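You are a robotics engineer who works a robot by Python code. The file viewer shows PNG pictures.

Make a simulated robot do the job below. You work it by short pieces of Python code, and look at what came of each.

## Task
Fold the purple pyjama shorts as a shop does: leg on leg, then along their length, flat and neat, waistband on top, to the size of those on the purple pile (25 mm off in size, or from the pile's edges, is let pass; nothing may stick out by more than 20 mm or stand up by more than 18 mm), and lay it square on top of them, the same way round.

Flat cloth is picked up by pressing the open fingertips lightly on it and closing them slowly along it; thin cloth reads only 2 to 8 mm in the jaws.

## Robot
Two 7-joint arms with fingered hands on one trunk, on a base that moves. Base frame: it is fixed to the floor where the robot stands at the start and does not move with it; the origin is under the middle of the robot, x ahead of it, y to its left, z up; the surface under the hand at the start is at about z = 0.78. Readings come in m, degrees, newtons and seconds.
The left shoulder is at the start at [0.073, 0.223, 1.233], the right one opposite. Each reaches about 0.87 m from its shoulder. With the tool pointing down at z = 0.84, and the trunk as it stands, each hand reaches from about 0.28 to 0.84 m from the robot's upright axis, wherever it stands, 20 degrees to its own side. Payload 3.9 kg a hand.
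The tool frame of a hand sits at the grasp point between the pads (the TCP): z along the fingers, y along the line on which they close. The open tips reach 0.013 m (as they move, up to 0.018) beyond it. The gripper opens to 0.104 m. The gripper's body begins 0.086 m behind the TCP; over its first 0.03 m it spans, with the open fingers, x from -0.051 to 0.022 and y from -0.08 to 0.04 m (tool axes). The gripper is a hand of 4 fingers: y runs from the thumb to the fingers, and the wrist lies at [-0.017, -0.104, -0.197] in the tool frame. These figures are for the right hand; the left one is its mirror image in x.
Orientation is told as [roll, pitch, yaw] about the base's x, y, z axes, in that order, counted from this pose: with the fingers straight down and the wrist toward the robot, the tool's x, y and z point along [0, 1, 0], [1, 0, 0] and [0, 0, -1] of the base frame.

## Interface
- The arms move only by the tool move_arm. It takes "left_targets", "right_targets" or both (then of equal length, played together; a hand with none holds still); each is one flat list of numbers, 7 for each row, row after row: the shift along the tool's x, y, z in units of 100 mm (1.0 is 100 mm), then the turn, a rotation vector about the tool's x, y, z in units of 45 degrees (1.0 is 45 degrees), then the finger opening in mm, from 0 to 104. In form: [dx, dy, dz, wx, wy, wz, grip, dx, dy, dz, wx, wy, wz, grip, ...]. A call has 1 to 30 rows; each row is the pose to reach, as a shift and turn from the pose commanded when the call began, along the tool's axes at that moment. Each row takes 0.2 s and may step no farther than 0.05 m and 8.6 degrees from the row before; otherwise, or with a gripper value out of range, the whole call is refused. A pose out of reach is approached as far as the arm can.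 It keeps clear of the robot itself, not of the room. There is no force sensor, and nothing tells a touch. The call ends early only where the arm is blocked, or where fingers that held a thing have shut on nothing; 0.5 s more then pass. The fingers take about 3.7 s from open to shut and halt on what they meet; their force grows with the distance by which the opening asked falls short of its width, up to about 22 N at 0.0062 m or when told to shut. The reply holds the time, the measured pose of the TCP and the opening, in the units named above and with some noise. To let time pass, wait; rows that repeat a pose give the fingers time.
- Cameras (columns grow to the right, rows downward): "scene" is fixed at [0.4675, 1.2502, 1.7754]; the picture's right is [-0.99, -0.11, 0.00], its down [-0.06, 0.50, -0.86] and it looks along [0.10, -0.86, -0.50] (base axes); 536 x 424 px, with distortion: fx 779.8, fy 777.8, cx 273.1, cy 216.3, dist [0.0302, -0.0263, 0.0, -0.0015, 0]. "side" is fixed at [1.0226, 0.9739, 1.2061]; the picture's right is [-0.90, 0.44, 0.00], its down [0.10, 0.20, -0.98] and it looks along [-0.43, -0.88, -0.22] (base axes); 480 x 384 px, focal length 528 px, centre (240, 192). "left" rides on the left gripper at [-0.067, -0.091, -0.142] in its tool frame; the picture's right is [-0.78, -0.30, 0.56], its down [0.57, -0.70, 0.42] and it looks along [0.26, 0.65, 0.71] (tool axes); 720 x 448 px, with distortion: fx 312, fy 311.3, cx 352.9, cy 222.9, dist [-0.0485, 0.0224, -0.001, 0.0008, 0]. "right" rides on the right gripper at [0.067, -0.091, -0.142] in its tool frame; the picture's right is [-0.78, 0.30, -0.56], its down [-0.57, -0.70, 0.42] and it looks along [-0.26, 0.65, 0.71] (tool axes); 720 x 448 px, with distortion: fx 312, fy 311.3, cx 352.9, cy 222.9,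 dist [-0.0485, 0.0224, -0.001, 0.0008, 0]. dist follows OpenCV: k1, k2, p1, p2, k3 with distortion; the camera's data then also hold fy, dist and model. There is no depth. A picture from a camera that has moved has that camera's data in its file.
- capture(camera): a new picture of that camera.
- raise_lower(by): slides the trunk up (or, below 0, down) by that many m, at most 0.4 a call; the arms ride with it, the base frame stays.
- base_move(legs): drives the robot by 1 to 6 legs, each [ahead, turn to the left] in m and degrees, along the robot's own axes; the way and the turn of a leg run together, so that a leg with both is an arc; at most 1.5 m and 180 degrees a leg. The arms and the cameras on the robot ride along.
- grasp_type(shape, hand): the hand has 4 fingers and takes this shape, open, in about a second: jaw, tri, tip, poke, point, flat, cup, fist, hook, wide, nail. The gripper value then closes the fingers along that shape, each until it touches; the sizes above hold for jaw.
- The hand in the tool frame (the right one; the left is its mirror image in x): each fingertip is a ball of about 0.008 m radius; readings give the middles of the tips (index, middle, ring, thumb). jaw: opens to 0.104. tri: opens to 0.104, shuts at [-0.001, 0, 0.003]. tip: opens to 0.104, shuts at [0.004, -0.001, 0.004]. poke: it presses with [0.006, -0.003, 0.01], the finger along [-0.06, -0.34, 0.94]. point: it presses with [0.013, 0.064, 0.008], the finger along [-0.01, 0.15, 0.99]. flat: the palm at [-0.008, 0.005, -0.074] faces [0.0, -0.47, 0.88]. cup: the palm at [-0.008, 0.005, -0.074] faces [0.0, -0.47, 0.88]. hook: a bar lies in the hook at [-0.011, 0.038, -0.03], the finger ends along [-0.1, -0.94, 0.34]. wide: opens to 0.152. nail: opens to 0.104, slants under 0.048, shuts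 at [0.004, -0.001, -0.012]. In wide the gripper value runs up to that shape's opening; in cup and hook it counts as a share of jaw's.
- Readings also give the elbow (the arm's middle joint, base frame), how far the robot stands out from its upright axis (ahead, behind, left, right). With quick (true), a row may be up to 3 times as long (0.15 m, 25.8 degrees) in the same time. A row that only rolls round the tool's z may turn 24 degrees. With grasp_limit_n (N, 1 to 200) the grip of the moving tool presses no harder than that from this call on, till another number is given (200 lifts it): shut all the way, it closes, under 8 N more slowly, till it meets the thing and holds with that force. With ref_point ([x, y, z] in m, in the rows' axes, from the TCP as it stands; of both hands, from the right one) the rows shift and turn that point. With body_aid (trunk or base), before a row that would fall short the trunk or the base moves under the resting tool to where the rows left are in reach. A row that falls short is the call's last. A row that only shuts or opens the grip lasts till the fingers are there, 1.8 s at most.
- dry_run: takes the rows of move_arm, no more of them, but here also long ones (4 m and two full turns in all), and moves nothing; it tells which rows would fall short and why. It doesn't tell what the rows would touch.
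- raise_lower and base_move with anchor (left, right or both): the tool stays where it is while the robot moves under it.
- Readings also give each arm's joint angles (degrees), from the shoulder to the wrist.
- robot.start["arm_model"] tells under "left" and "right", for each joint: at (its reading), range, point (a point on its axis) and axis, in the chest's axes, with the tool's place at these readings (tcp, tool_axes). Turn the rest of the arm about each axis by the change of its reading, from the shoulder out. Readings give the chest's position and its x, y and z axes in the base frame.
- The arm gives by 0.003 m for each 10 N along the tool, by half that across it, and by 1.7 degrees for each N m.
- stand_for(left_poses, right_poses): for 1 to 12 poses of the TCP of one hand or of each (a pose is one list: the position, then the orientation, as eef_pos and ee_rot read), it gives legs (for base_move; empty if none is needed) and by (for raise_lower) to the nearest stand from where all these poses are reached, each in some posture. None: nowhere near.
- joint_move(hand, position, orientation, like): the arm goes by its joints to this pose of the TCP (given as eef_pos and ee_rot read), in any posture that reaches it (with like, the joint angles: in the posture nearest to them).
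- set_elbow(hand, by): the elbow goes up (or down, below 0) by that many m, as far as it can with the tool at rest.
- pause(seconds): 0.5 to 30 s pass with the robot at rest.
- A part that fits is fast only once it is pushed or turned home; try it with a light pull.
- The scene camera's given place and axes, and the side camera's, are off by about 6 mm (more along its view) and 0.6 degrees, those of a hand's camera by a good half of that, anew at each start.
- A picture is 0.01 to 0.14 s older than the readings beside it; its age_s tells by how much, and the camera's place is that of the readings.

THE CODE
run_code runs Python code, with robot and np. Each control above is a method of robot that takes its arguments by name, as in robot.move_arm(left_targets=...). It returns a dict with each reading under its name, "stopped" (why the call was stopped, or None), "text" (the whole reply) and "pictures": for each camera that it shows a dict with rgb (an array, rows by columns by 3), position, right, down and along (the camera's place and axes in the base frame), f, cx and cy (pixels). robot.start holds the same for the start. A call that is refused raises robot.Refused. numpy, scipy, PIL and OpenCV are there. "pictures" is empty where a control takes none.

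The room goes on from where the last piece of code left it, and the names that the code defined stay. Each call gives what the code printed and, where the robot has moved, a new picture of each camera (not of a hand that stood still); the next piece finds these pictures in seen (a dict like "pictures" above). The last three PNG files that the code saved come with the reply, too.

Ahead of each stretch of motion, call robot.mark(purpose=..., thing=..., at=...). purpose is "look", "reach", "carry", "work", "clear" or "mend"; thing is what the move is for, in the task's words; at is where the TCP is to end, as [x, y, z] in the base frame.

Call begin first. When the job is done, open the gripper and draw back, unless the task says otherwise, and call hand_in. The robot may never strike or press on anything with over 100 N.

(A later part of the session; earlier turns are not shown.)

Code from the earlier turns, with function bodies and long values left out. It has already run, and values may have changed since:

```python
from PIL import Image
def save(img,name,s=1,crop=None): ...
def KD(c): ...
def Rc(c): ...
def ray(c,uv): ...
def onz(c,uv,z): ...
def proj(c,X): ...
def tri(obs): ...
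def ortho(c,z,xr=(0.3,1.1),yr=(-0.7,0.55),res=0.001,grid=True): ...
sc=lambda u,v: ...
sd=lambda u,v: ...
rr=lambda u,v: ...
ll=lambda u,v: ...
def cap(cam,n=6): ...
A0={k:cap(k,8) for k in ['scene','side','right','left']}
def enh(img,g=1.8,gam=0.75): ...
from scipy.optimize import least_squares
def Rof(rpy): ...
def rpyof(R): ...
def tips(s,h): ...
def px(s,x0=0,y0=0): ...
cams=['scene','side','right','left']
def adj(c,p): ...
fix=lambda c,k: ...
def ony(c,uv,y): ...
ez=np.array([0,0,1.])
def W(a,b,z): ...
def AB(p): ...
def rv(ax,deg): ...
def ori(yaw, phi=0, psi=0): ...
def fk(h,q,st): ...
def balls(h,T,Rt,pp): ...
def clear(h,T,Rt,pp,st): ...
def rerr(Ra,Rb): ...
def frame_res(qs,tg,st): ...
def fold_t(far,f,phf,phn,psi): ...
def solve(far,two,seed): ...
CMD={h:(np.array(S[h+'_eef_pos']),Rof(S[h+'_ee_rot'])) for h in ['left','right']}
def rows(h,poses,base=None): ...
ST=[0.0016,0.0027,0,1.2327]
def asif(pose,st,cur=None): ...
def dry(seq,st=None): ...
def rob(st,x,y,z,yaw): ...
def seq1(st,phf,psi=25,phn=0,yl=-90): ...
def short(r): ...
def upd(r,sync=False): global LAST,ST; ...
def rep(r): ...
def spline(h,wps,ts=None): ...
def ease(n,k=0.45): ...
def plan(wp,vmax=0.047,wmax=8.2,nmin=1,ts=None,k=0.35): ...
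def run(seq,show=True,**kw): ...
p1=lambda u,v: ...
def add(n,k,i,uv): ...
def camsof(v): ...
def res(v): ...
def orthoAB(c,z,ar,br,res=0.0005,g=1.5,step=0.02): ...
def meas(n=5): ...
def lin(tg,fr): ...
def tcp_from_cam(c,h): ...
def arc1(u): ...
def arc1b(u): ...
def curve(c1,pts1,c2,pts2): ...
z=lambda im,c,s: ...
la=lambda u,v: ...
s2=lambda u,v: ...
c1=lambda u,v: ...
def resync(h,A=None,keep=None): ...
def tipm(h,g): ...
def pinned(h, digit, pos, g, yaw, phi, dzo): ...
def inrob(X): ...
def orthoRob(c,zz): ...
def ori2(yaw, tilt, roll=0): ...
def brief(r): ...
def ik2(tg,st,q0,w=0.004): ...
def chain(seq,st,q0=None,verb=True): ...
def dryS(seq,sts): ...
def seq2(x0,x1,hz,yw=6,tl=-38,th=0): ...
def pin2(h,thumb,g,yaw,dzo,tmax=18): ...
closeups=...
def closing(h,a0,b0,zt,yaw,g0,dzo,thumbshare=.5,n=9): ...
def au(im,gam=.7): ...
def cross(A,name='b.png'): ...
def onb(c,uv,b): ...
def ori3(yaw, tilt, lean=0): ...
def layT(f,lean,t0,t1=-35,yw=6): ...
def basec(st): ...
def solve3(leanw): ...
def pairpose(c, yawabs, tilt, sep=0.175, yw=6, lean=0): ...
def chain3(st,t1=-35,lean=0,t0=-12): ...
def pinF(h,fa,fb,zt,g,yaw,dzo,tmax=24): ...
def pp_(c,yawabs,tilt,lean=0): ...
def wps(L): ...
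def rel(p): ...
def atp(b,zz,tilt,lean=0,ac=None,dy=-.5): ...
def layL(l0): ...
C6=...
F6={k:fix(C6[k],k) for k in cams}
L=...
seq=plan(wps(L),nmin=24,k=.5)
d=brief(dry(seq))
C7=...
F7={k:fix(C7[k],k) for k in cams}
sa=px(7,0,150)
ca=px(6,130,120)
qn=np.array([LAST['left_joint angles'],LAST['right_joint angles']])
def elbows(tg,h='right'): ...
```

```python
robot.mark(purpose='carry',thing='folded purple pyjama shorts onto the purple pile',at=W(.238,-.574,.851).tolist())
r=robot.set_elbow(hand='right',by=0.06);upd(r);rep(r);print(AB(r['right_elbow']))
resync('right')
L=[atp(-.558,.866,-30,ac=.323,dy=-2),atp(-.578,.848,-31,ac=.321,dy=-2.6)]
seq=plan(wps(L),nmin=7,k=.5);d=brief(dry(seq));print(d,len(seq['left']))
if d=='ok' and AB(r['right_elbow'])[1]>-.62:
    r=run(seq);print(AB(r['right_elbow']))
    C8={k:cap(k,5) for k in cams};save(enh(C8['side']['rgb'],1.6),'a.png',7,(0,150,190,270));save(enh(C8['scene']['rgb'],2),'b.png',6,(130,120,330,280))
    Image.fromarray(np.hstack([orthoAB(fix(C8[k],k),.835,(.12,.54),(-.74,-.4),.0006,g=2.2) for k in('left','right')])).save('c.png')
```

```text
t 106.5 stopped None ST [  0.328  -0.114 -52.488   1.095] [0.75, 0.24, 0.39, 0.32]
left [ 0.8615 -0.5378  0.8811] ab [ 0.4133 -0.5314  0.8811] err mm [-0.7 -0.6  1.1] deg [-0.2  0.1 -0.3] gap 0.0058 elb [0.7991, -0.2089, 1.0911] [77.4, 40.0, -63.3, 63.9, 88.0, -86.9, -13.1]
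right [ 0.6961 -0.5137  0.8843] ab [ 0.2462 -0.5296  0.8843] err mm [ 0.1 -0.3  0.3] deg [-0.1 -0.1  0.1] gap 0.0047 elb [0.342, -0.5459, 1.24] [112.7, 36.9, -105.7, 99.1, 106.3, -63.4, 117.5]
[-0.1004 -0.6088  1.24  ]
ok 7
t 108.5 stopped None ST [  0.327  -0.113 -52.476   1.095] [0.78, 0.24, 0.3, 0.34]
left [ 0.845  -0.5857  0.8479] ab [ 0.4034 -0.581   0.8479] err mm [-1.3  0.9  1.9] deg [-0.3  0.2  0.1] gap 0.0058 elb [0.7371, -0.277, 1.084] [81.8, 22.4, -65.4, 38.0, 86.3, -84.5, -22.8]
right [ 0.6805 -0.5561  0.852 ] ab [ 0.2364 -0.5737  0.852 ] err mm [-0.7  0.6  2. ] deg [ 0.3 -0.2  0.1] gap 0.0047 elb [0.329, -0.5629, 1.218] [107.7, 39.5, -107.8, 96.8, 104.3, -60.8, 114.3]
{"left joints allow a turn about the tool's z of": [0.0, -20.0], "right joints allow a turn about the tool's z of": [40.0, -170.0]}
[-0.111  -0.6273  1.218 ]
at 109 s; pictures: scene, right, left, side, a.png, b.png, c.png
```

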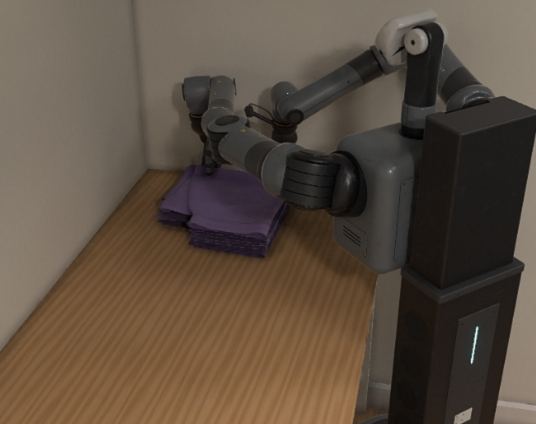

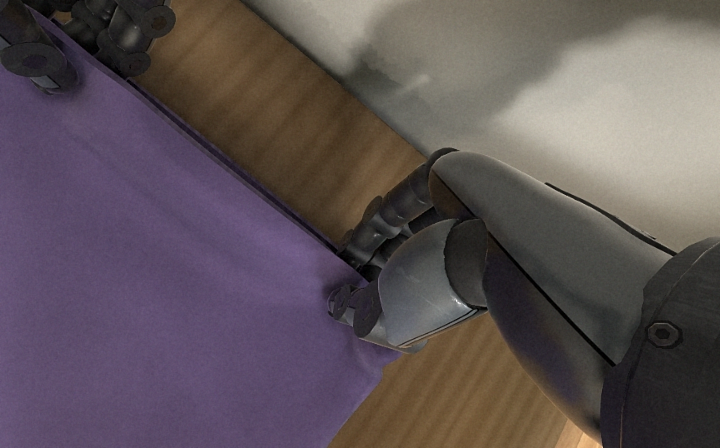

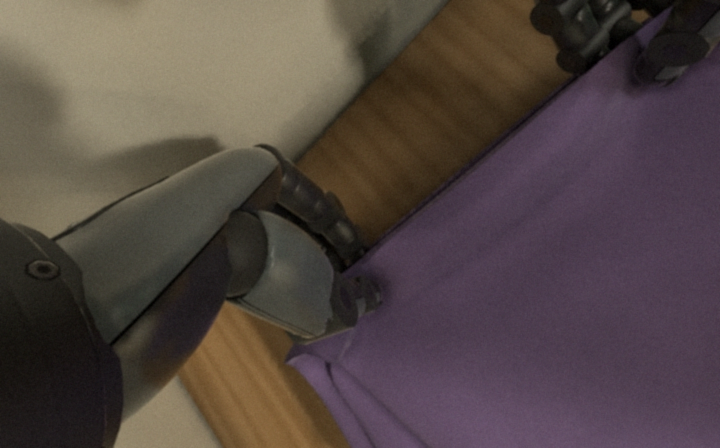

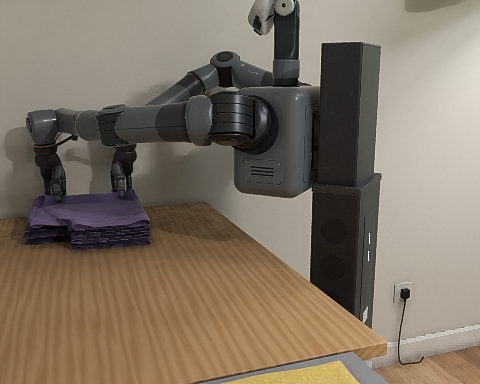

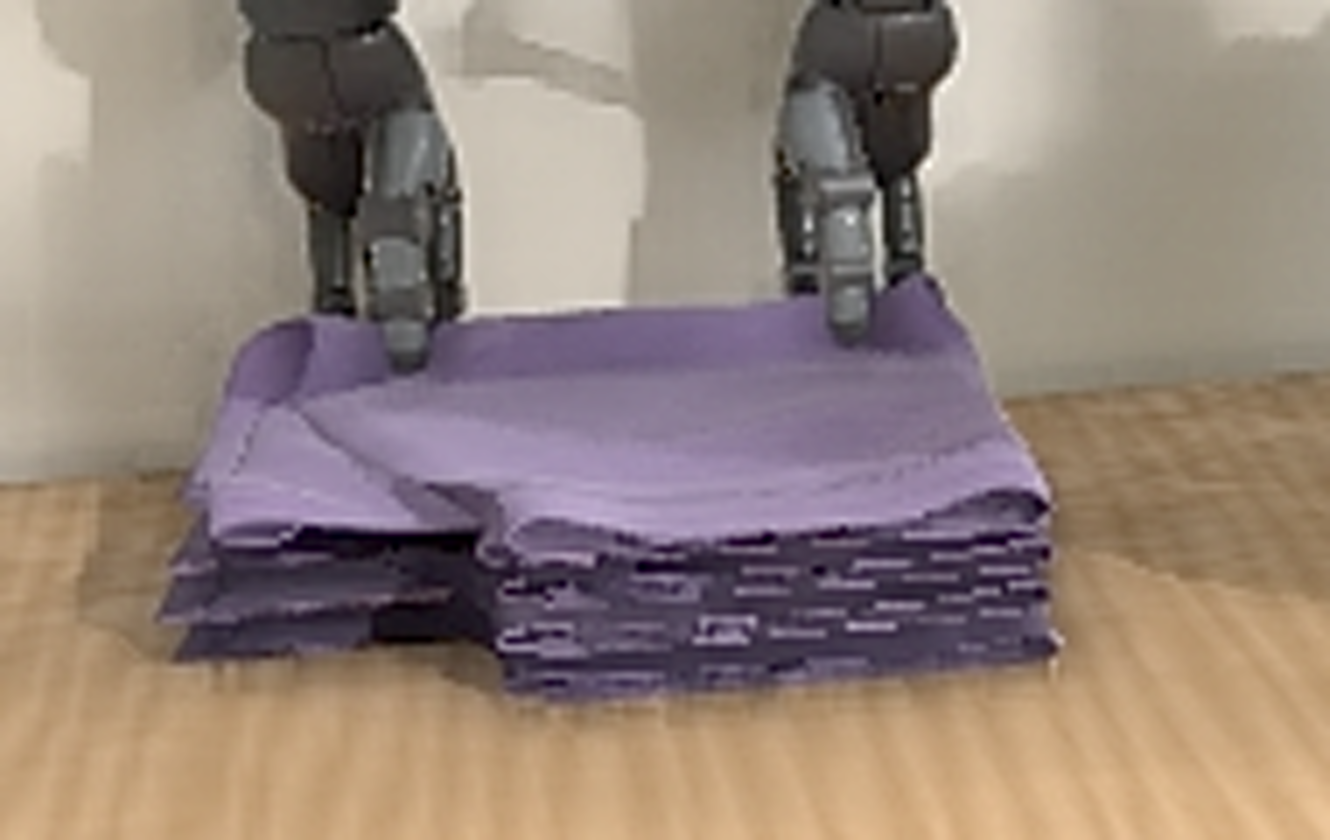

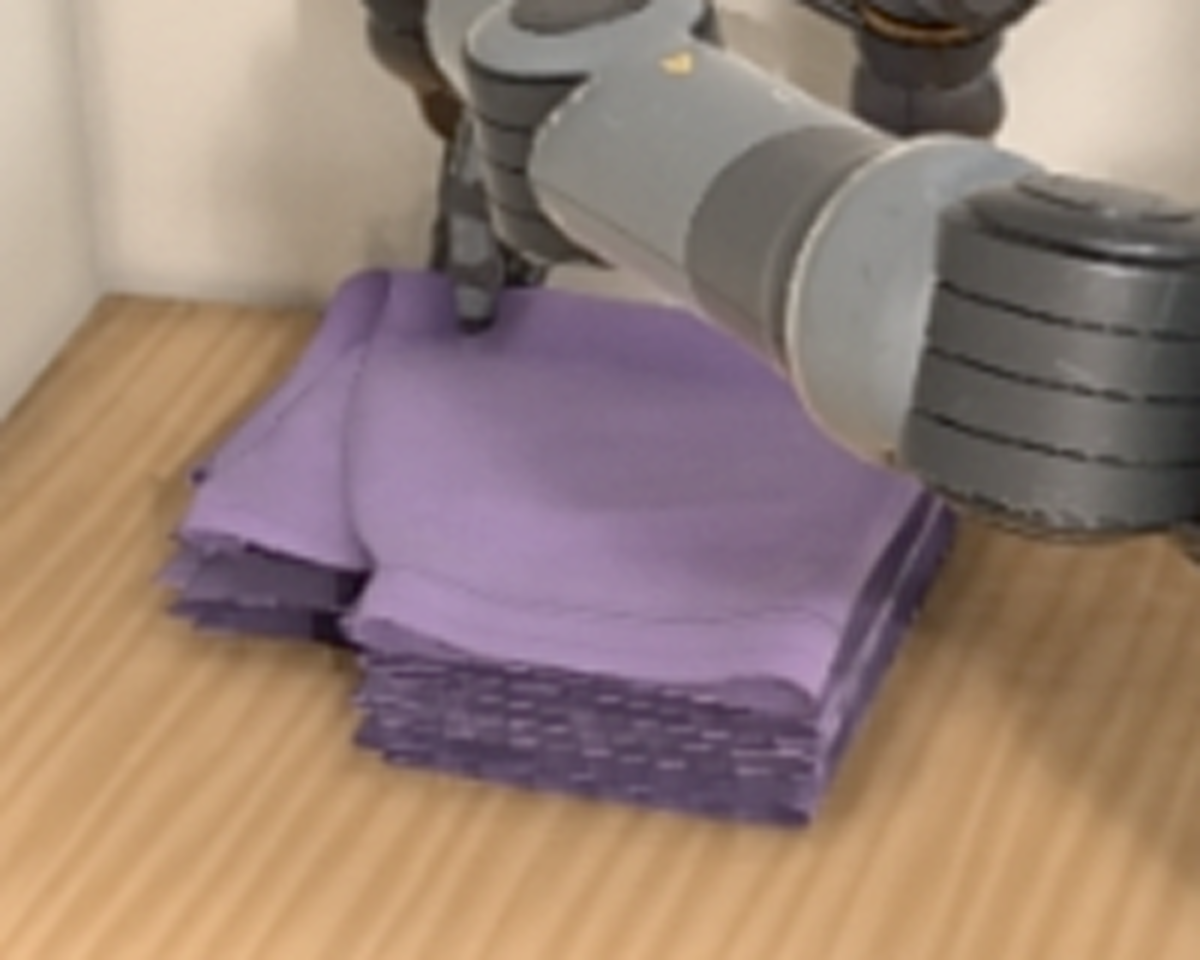

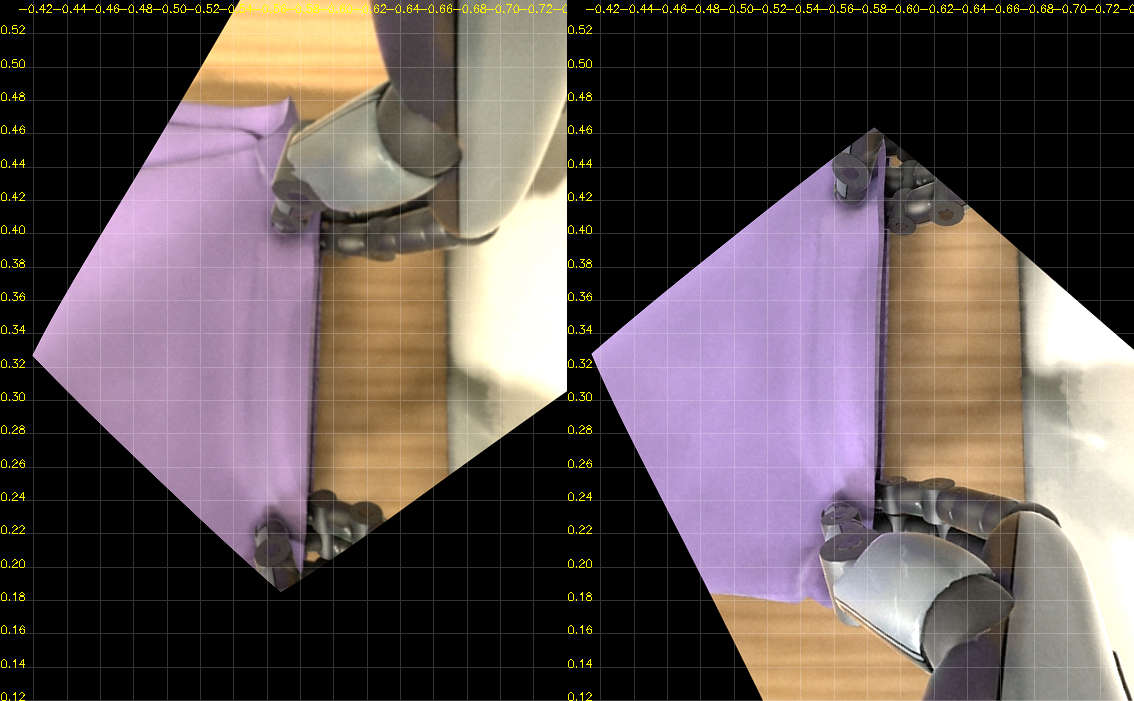

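```python
def atg(b,zz,tilt,g):
    t=atp(b,zz,tilt,ac=.321,dy=-2.6);return {h:(t[h][0],t[h][1],g) for h in t}
L=[atg(-.585,.846,-26,20),atg(-.599,.846,-18,25),atg(-.600,.875,-13,26),atg(-.56,.925,-8,34)]
seq=plan(wps(L),nmin=17,ts=[0,.3,.55,.75,1],k=0)
for h in seq: seq[h]=[(p,R,max(g,12)) for p,R,g in seq[h]]
d=brief(dry(seq));print(d,[round(x[2]) for x in seq['left']])
if d=='ok':
    robot.mark(purpose='clear',thing='folded purple pyjama shorts',at=L[-1]['right'][0].tolist())
    r=run(seq);print(AB(r['right_elbow']))
    C9={k:cap(k,6) for k in cams};save(enh(C9['side']['rgb'],1.6),'a.png',8,(10,170,170,265));save(enh(C9['scene']['rgb'],2),'b.png',8,(145,155,305,265))
    Image.fromarray(np.hstack([orthoAB(fix(C9[k],k),.84,(.12,.54),(-.7,-.3),.0006,g=2.2) for k in('left','right')])).save('c.png')
```

```text
ok [12, 12, 14, 17, 20, 22, 23, 24, 25, 25, 25, 26, 26, 27, 29, 31, 34]
t 113.0 stopped None ST [  0.327  -0.114 -52.496   1.096] [0.75, 0.24, 0.45, 0.29]
left [ 0.8487 -0.5683  0.9238] ab [ 0.4047 -0.5633  0.9238] err mm [-0.   0.5  0.8] deg [0.1 0.  0. ] gap 0.0313 elb [0.8259, -0.1561, 1.0911] [72.1, 50.7, -56.0, 80.3, 90.4, -70.5, -12.0]
right [ 0.6815 -0.5391  0.9278] ab [ 0.2351 -0.5567  0.9278] err mm [-2.1 -0.2  0.8] deg [ 0.1  0.2 -0.1] gap 0.032 elb [0.352, -0.5101, 1.2859] [123.9, 33.5, -111.3, 104.5, 97.3, -72.6, 129.6]
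{"left joints allow a turn about the tool's z of": [40.0, -20.0], "right joints allow a turn about the tool's z of": [50.0, -80.0]}
[-0.0953 -0.5719  1.2859]
at 113 s; pictures: scene, right, left, side, a.png, b.png, c.png
```

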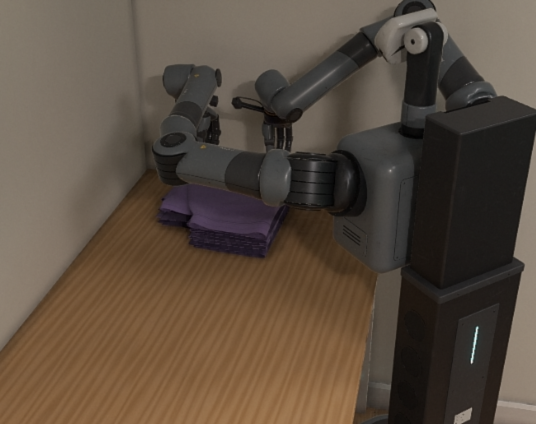

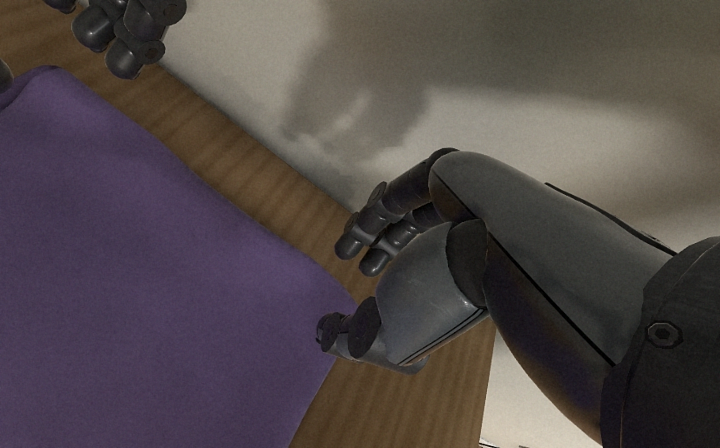

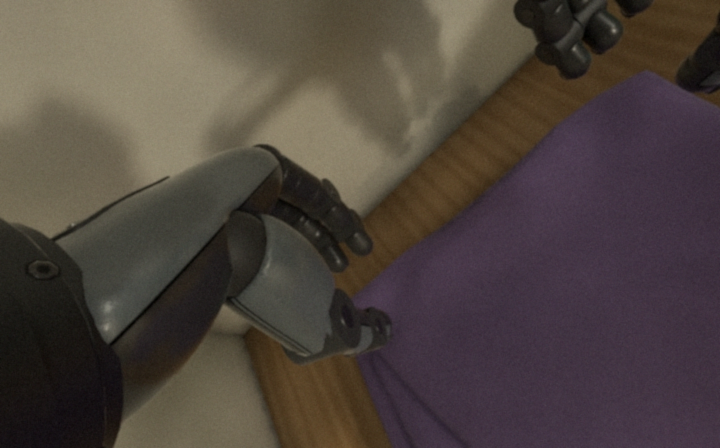

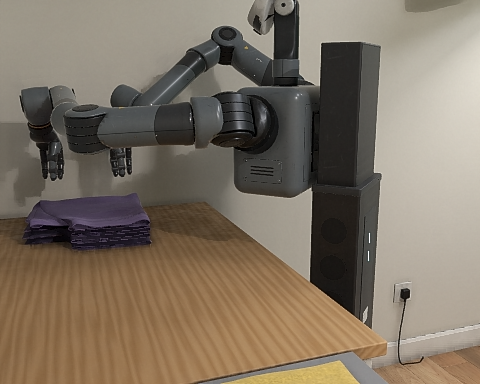

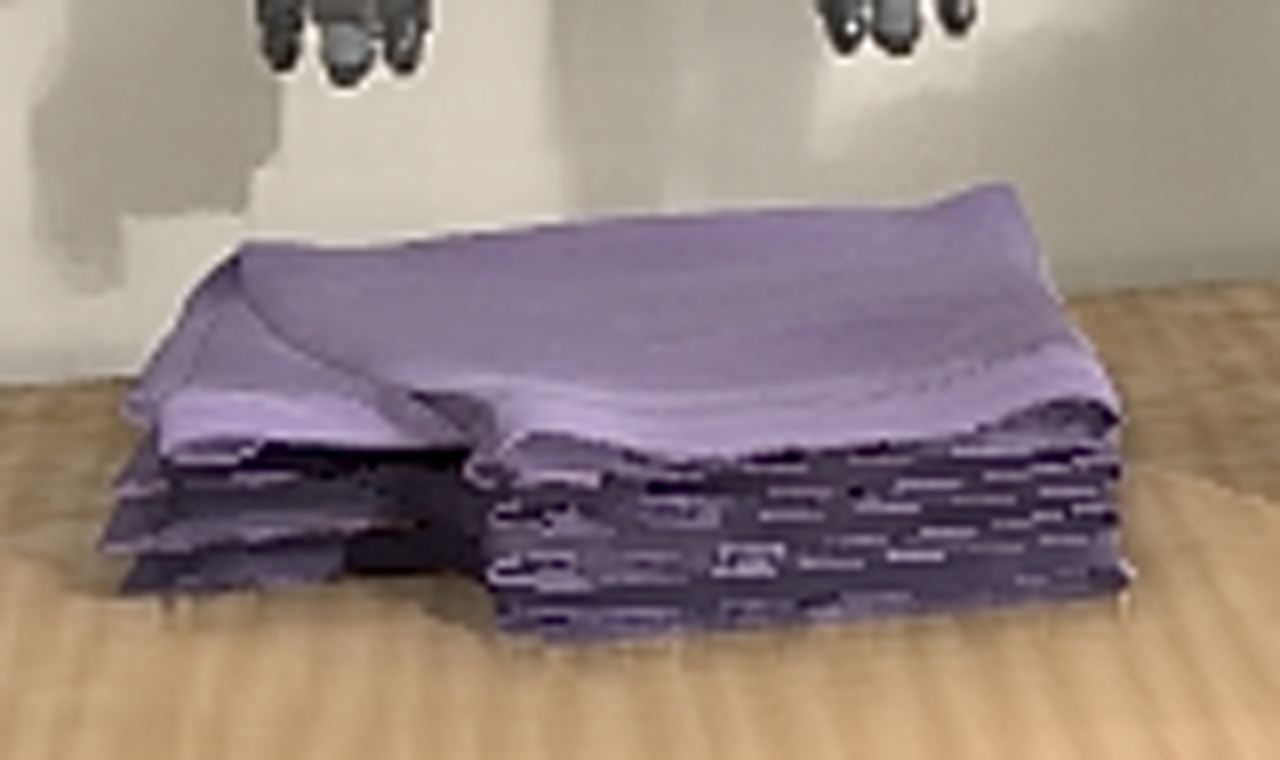

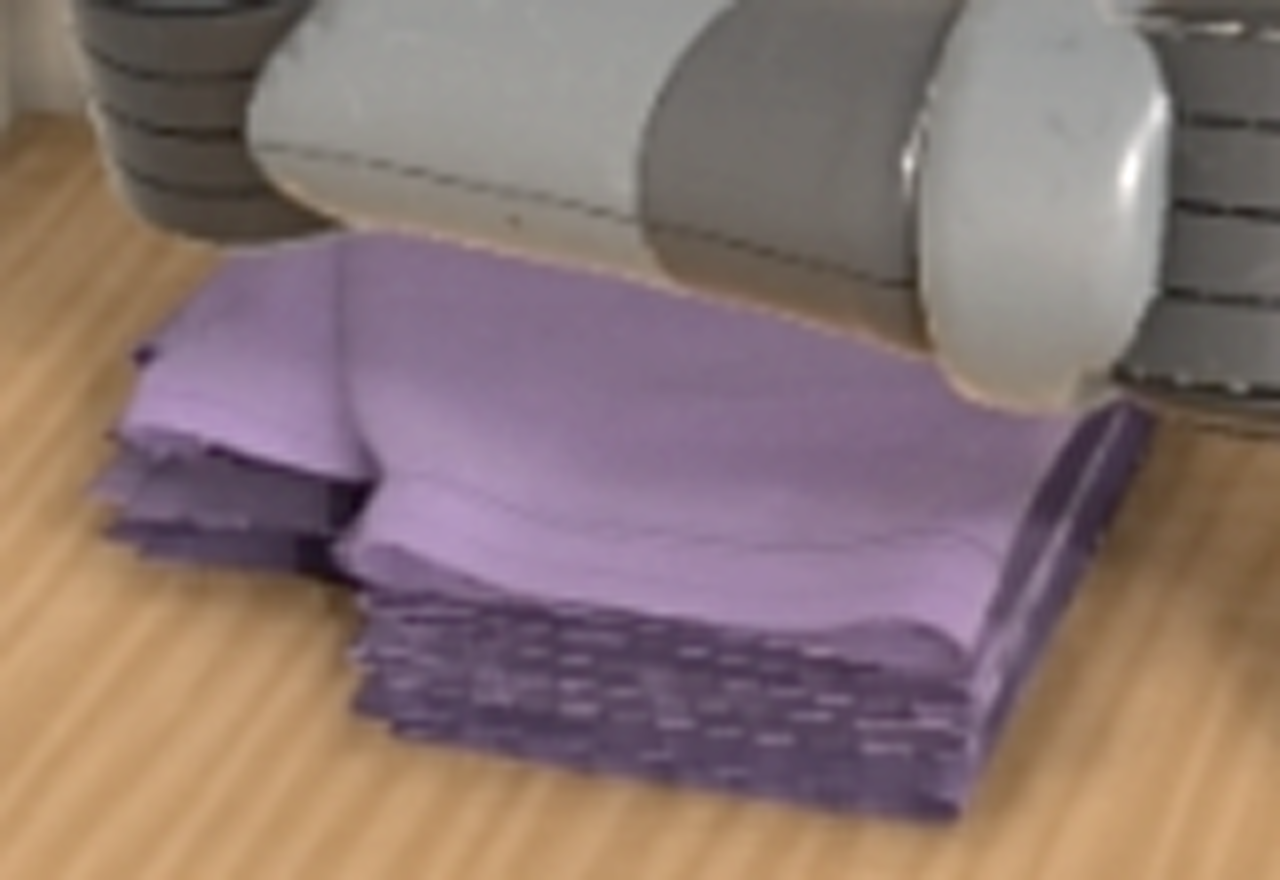

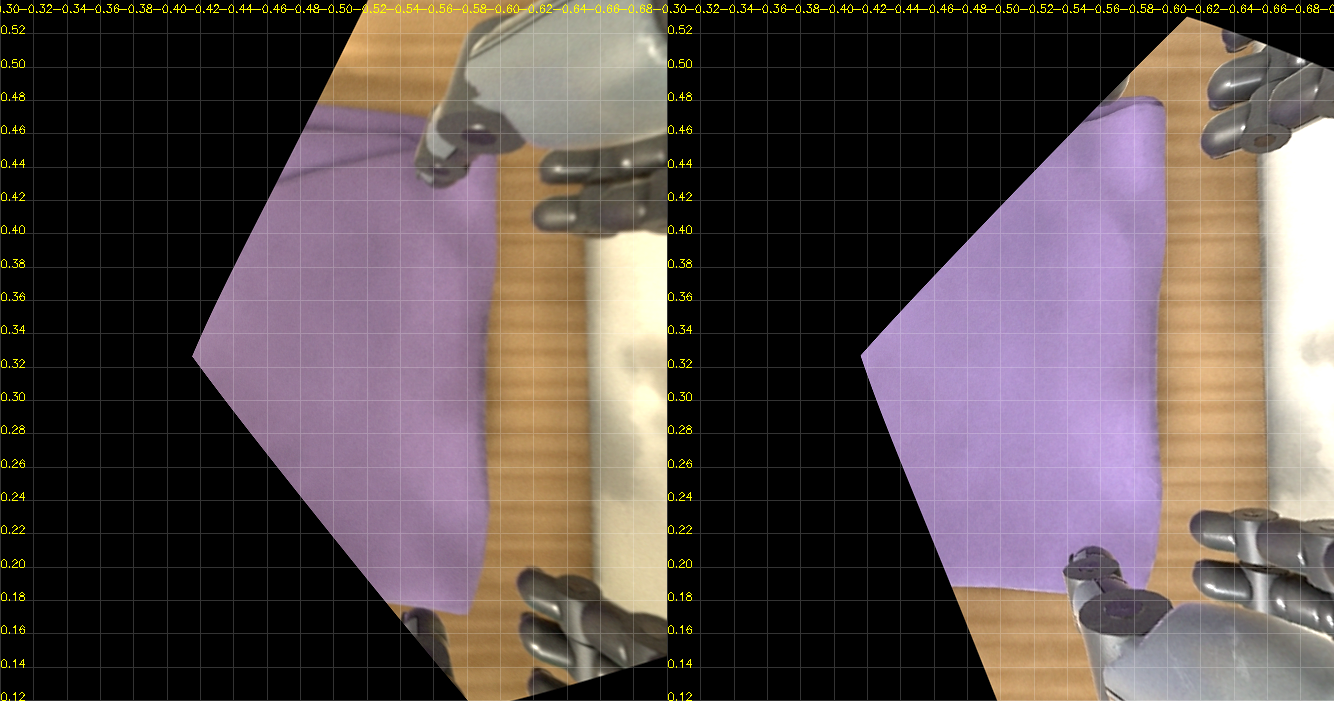

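```python
F9={k:fix(C9[k],k) for k in cams};sa=px(8,10,170);ca=px(8,145,155)
for n,ob in dict(w_out_top=[('side',sa(545,430)),('scene',ca(378,541))],w_out_edge=[('side',sa(465,467)),('scene',ca(332,550))],w_cen_top=[('side',sa(1070,398)),('scene',ca(905,620))],w_cen_edge=[('side',sa(1120,420)),('scene',ca(975,655))],w_mid=[('side',sa(760,452)),('scene',ca(620,612))],
   hem_in=[('side',sa(165,452)),('scene',ca(122,432))],hem_out=[('side',sa(122,410)),('scene',ca(133,356))],fold_near=[('side',sa(1010,186)),('left',(647,71))],fold_far=[('side',sa(243,248)),('right',(50,67))]).items():
    X,e=tri([(F9[k],uv) for k,uv in ob]);print(n,AB(X),e)
# skyline of the side picture against the pile's old skyline
def sky(c):
    im=c['rgb'].astype(float);m=(im[...,2]-im[...,1])>6;out={}
    for u in range(26,152,5):
        v=np.where(m[185:250,u])[0];out[u]=v[0]+185 if len(v) else None
    return out
s0=sky(A0['side']);s1_=sky(C9['side'])
for u in s0:
    if s0[u] and s1_[u]: print(u,s0[u],s1_[u],onb(F9['side'],(u,s0[u]-.5),-.585).round(3),onb(F9['side'],(u,s1_[u]-.5),-.578).round(3))
print('bump',onb(F9['side'],sa(1050,342),-.37),onb(F9['side'],sa(450,393),-.37))
Image.fromarray(np.vstack([z(enh(A0['side']['rgb'],1.6),(10,185,170,255),8),z(enh(C9['side']['rgb'],1.6),(10,185,170,255),8)])).save('a.png')
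```

```text
w_out_top [ 0.3637 -0.3082  0.8535] [0.0015, 0.0015]
w_out_edge [ 0.3868 -0.3277  0.8375] [0.0001, 0.0001]
w_cen_top [ 0.2045 -0.3121  0.8478] [0.0008, 0.0008]
w_cen_edge [ 0.1867 -0.3205  0.8353] [0.0009, 0.0009]
w_mid [ 0.2975 -0.325   0.8327] [0.0024, 0.0024]
hem_in [ 0.4762 -0.3849  0.8347] [0.0004, 0.0004]
hem_out [ 0.4906 -0.4299  0.8368] [0.0006, 0.0006]
fold_near [ 0.1883 -0.5708  0.8591] [0.001, 0.001]
fold_far [ 0.4622 -0.5849  0.8552] [0.0043, 0.0043]
26 228 219 [ 0.502 -0.585  0.776] [ 0.5   -0.578  0.805]
31 220 212 [ 0.487 -0.585  0.799] [ 0.485 -0.578  0.824]
36 215 205 [ 0.473 -0.585  0.812] [ 0.47  -0.578  0.843]
41 211 201 [ 0.458 -0.585  0.823] [ 0.456 -0.578  0.854]
46 209 201 [ 0.444 -0.585  0.828] [ 0.442 -0.578  0.853]
51 209 201 [ 0.431 -0.585  0.827] [ 0.429 -0.578  0.852]
56 208 201 [ 0.417 -0.585  0.828] [ 0.415 -0.578  0.851]
61 208 201 [ 0.404 -0.585  0.827] [ 0.402 -0.578  0.85 ]
66 207 200 [ 0.39  -0.585  0.829] [ 0.388 -0.578  0.852]
71 207 199 [ 0.376 -0.585  0.828] [ 0.374 -0.578  0.854]
76 207 199 [ 0.362 -0.585  0.827] [ 0.36  -0.578  0.852]
81 206 198 [ 0.348 -0.585  0.829] [ 0.346 -0.578  0.854]
86 206 197 [ 0.334 -0.585  0.828] [ 0.332 -0.578  0.856]
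91 206 197 [ 0.32  -0.585  0.827] [ 0.318 -0.578  0.855]
96 205 197 [ 0.305 -0.585  0.828] [ 0.304 -0.578  0.854]
101 205 196 [ 0.291 -0.585  0.827] [ 0.29  -0.578  0.856]
106 205 196 [ 0.277 -0.585  0.826] [ 0.275 -0.578  0.855]
111 204 196 [ 0.262 -0.585  0.828] [ 0.261 -0.578  0.854]
116 204 196 [ 0.247 -0.585  0.827] [ 0.247 -0.578  0.853]
121 203 196 [ 0.233 -0.585  0.829] [ 0.232 -0.578  0.852]
126 203 196 [ 0.218 -0.585  0.828] [ 0.218 -0.578  0.851]
131 203 194 [ 0.203 -0.585  0.826] [ 0.203 -0.578  0.856]
136 203 194 [ 0.188 -0.585  0.825] [ 0.188 -0.578  0.855]
141 212 207 [ 0.174 -0.585  0.796] [ 0.175 -0.578  0.813]
146 221 214 [ 0.16  -0.585  0.766] [ 0.161 -0.578  0.79 ]
bump [ 0.2021 -0.37    0.8505] [ 0.39   -0.37    0.8499]
at 113 s; pictures: a.png
```

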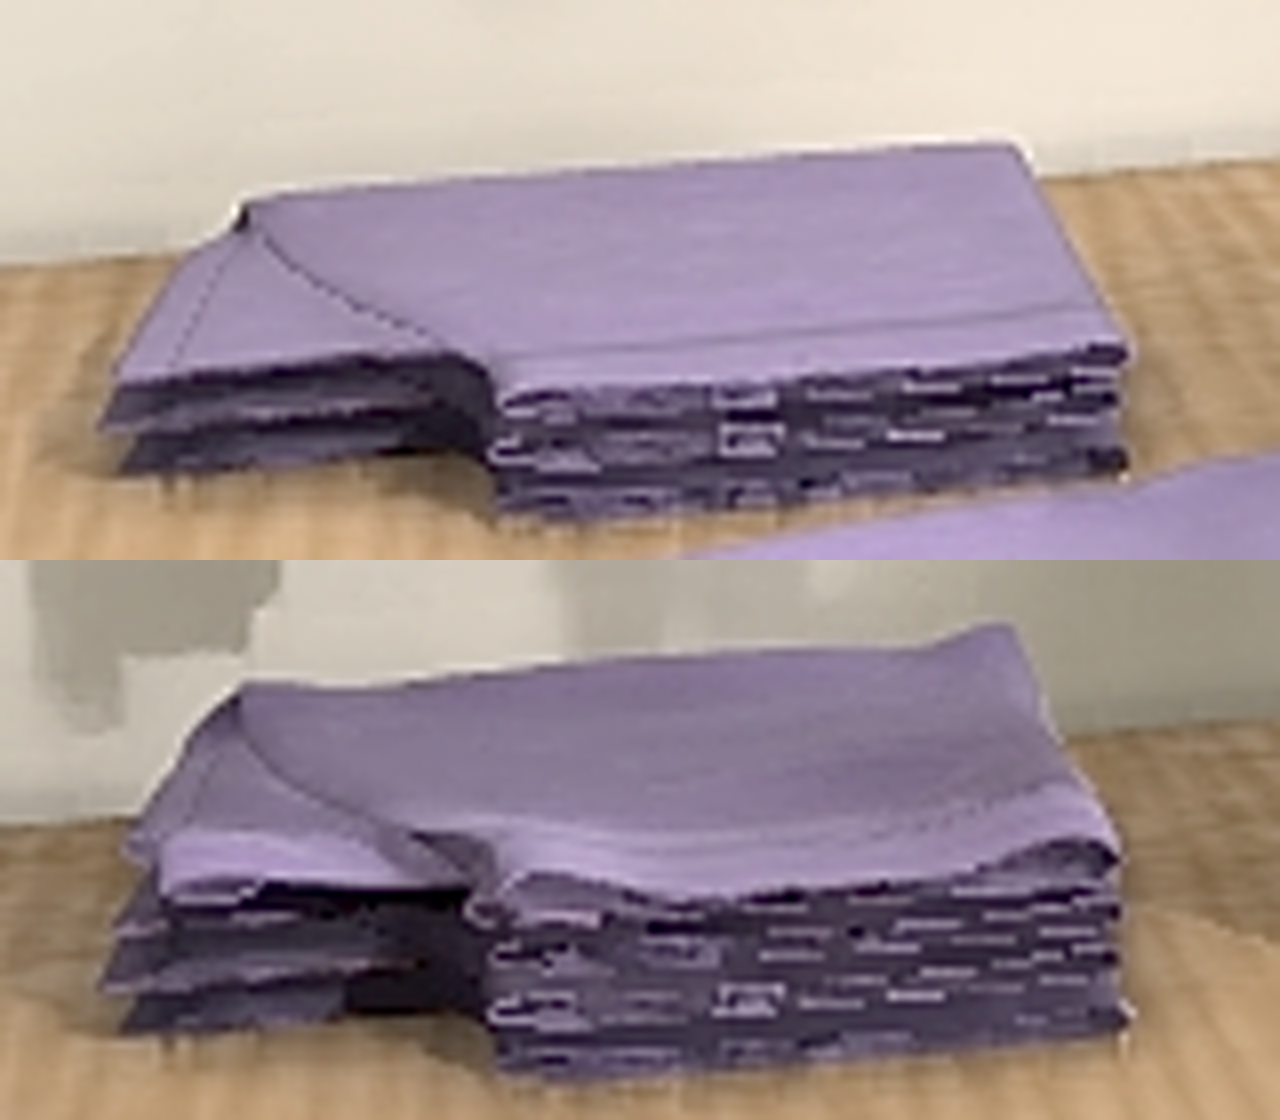

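```python
for h in CMD: resync(h,C9)
def pressP(h,a,b,zb,g=14,tilt=-2):
    # (a,b): the middle finger's place; zb: height of the fingertips' underside
    sg=1 if h=='right' else -1
    R=rv(ez,-91.5)@ori2(sg*1,tilt,-sg*4);T=tipm(h,g)
    return (W(a,b,zb+.008)-R@T[2],R,g)
R_=pressP('right',.215,-.577,.83)[1];print('ring,middle,index z',[(R_@np.array(x))[2].round(4) for x in([-.031,.016,0],[-.011,.016,.004],[.008,.014,.0035],[0,-.012,.001])])
R_=pressP('left',.215,-.577,.83)[1];print([(R_@np.array(x))[2].round(4) for x in([.031,.016,0],[.011,.016,.004],[-.008,.014,.0035],[0,-.012,.001])])
```

```text
ring,middle,index z [np.float64(0.0016), np.float64(-0.0038), np.float64(-0.0045), np.float64(-0.0006)]
[np.float64(0.0016), np.float64(-0.0038), np.float64(-0.0045), np.float64(-0.0006)]
at 113 s; pictures: none, as the robot has not moved
```

```python
def pressP(h,a,b,zb,g=14,tilt=1):
    sg=1 if h=='right' else -1
    R=rv(ez,-91.5)@ori2(sg*2,tilt,sg*5);T=tipm(h,g)
    return (W(a,b,zb+.008)-R@T[2],R,g)
R_=pressP('right',.215,-.577,.83)[1];print([(R_@np.array(x))[2].round(4) for x in([-.031,.016,0],[-.011,.016,.004],[.008,.014,.0035],[0,-.012,.001])])
PR=dict(right=(.216,-.578,.8305),left=(.432,-.583,.8255))
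wp={h:[pressP(h,a,b,zb+.045),pressP(h,a,b,zb+.012),pressP(h,a,b,zb)] for h,(a,b,zb) in PR.items()}
seq=plan(wp,nmin=11,ts=[0,.45,.75,1],k=.3)
for h in seq: seq[h]+=[seq[h][-1]]*3
d=brief(dry(seq));print(d)
if d=='ok':
    robot.mark(purpose='work',thing='fold of the purple pyjama shorts: press flat',at=wp['right'][-1][0].tolist())
    r=run(seq);print(AB(r['right_elbow']),[AB(x) for x in tips(r,'right')],[AB(x) for x in tips(r,'left')])
    D0=closeups(5);save(enh(D0['side']['rgb'],1.6),'b.png',8,(10,170,170,265))
```

```text
[np.float64(-0.0024), np.float64(-0.0046), np.float64(-0.0025), np.float64(-0.0012)]
ok
t 116.3 stopped None ST [  0.326  -0.112 -52.492   1.096] [0.76, 0.24, 0.46, 0.28]
left [ 0.8655 -0.576   0.8463] ab [ 0.4224 -0.5687  0.8463] err mm [-0.1 -1.4  8.4] deg [-0.6 -0.  -0.3] gap 0.0133 elb [0.8249, -0.1361, 1.0411] [60.9, 49.6, -53.2, 77.8, 89.9, -56.3, -15.3]
right [ 0.6711 -0.5439  0.85  ] ab [ 0.2255 -0.5628  0.85  ] err mm [-1.   0.1  7.1] deg [-0.4 -0.1  0.1] gap 0.0158 elb [0.385, -0.503, 1.2591] [120.6, 25.8, -120.1, 108.7, 82.3, -69.4, 150.2]
{"left joints allow a turn about the tool's z of": [40.0, -40.0], "right joints allow a turn about the tool's z of": [60.0, -360.0]}
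[-0.0635 -0.5605  1.2591] [array([ 0.2342, -0.5771,  0.8475]), array([ 0.2152, -0.5776,  0.8464]), array([ 0.1944, -0.5783,  0.8475]), array([ 0.2253, -0.5479,  0.8478])] [array([ 0.4128, -0.5828,  0.8435]), array([ 0.4318, -0.5843,  0.8418]), array([ 0.4527, -0.5861,  0.8438]), array([ 0.4236, -0.5548,  0.8427])]
at 116 s; pictures: scene, right, left, side, a.png, b.png
```

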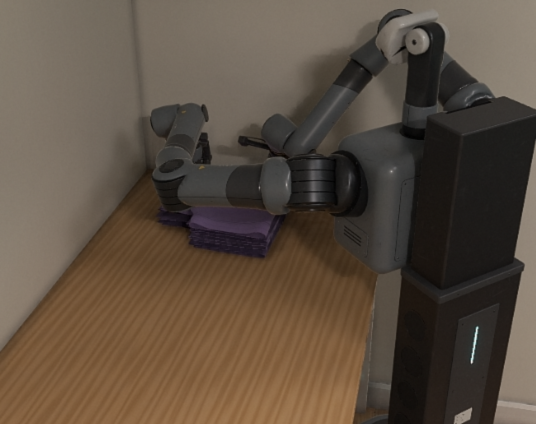

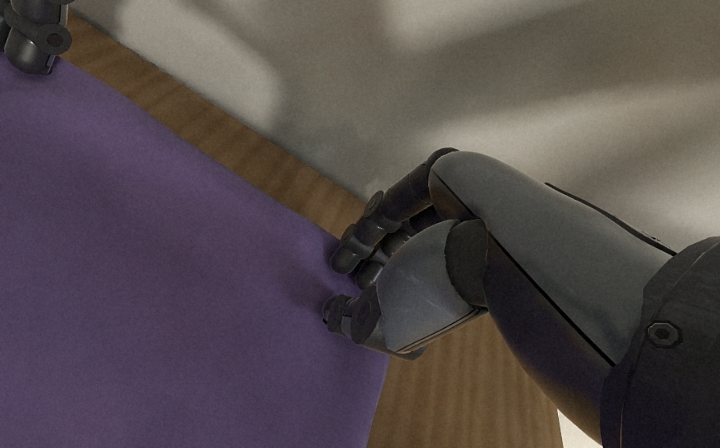

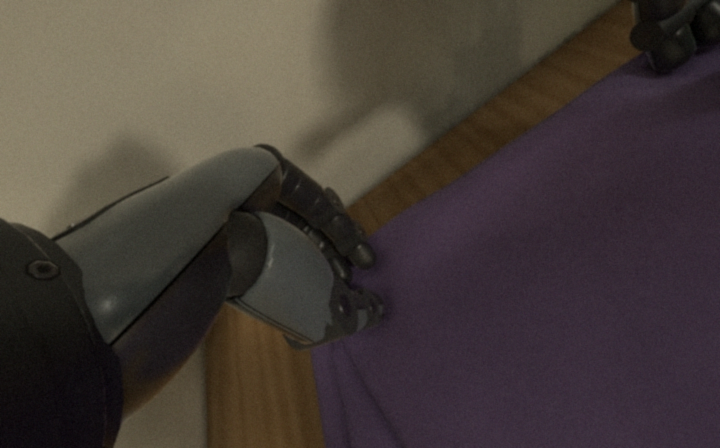

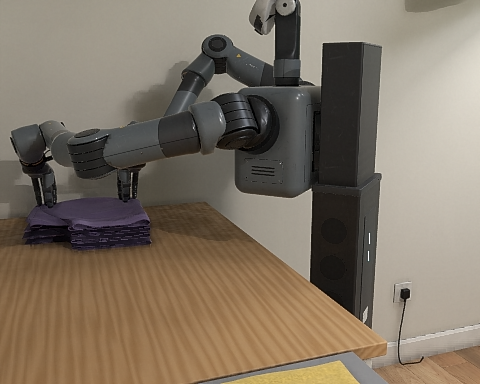

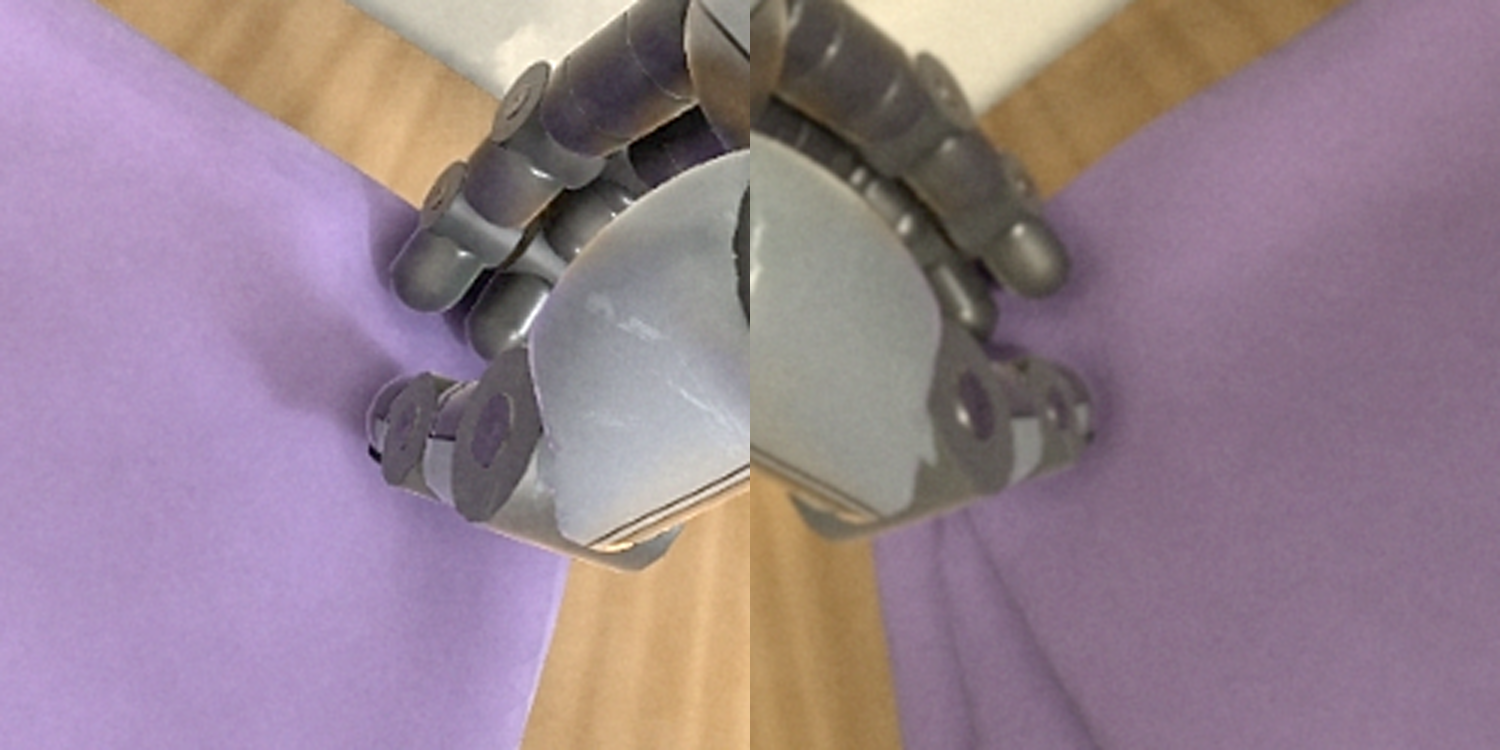

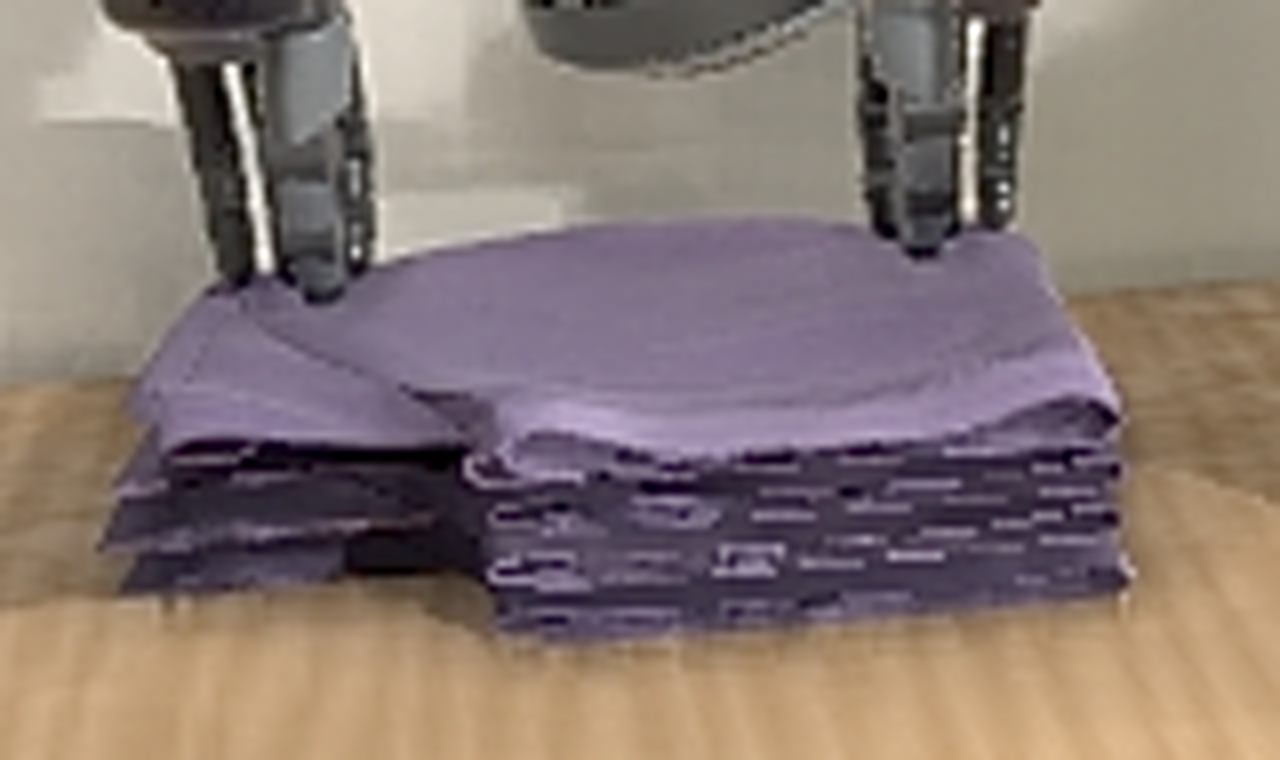

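```python
wp={'right':[pressP('right',.216,-.578,.862),pressP('right',.285,-.580,.882)],'left':[pressP('left',.432,-.583,.858),pressP('left',.47,-.575,.89)]}
seq=plan(wp,nmin=7);d=brief(dry(seq));print(d)
def skyz(A,b=-.578):
    im=A['side']['rgb'].astype(float);m=(im[...,2]-im[...,1]);c=fix(A['side'],'side');out=[]
    for u in range(40,138,4):
        col=m[188:225,u];k=np.where(col>8)[0]
        if not len(k): continue
        k=k[0];fr=(8-col[k-1])/(col[k]-col[k-1]+1e-6) if k>0 else 0
        X=onb(c,(u,188+k-1+fr),b);out.append((round(X[0],2),round(X[2]*1000)))
    return ' '.join('%.2f:%d'%x for x in out)
if d=='ok':
    robot.mark(purpose='work',thing='fold of the purple pyjama shorts: press flat',at=wp['right'][-1][0].tolist())
    r=run(seq);D1={k:cap(k,6) for k in cams};save(enh(D1['side']['rgb'],1.6),'b.png',8,(10,170,170,265))
    for A in (A0,C9,D1): print(skyz(A))
```

```text
ok
t 118.7 stopped None ST [  0.327  -0.114 -52.496   1.096] [0.78, 0.24, 0.45, 0.29]
left [ 0.9048 -0.572   0.9024] ab [ 0.4608 -0.5595  0.9024] err mm [ 0.5 -0.3 -0. ] deg [-0.2  0.2 -0.2] gap 0.0137 elb [0.8272, -0.146, 1.067] [66.2, 50.1, -49.3, 70.7, 94.1, -64.2, -20.2]
right [ 0.7395 -0.5557  0.8943] ab [ 0.2948 -0.5654  0.8943] err mm [-0.7 -0.5 -0.1] deg [-0.1  0.3 -0. ] gap 0.014 elb [0.41, -0.4862, 1.249] [119.8, 19.8, -114.5, 91.3, 89.6, -73.7, 137.4]
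{"left joints allow a turn about the tool's z of": [30.0, -30.0], "right joints allow a turn about the tool's z of": [60.0, -190.0]}
0.46:819 0.45:828 0.44:828 0.43:828 0.42:829 0.41:829 0.40:829 0.38:829 0.37:829 0.36:829 0.35:829 0.34:829 0.33:828 0.32:828 0.31:829 0.29:829 0.28:829 0.27:829 0.26:829 0.25:828 0.24:828 0.22:828 0.21:828 0.20:828 0.19:826
0.46:853 0.45:854 0.44:852 0.43:851 0.42:850 0.40:850 0.39:851 0.38:852 0.37:852 0.36:853 0.35:854 0.34:855 0.33:855 0.32:855 0.30:854 0.29:855 0.28:854 0.27:854 0.26:854 0.25:853 0.24:851 0.22:851 0.21:853 0.20:857 0.19:855
0.46:848 0.45:849 0.44:848 0.43:848 0.42:849 0.40:849 0.39:851 0.38:851 0.37:852 0.36:853 0.35:854 0.34:854 0.33:855 0.32:855 0.30:854 0.29:854 0.28:854 0.27:854 0.26:853 0.25:852 0.24:850 0.22:849 0.21:849 0.20:848 0.19:846
at 119 s; pictures: scene, right, left, side, b.png
```

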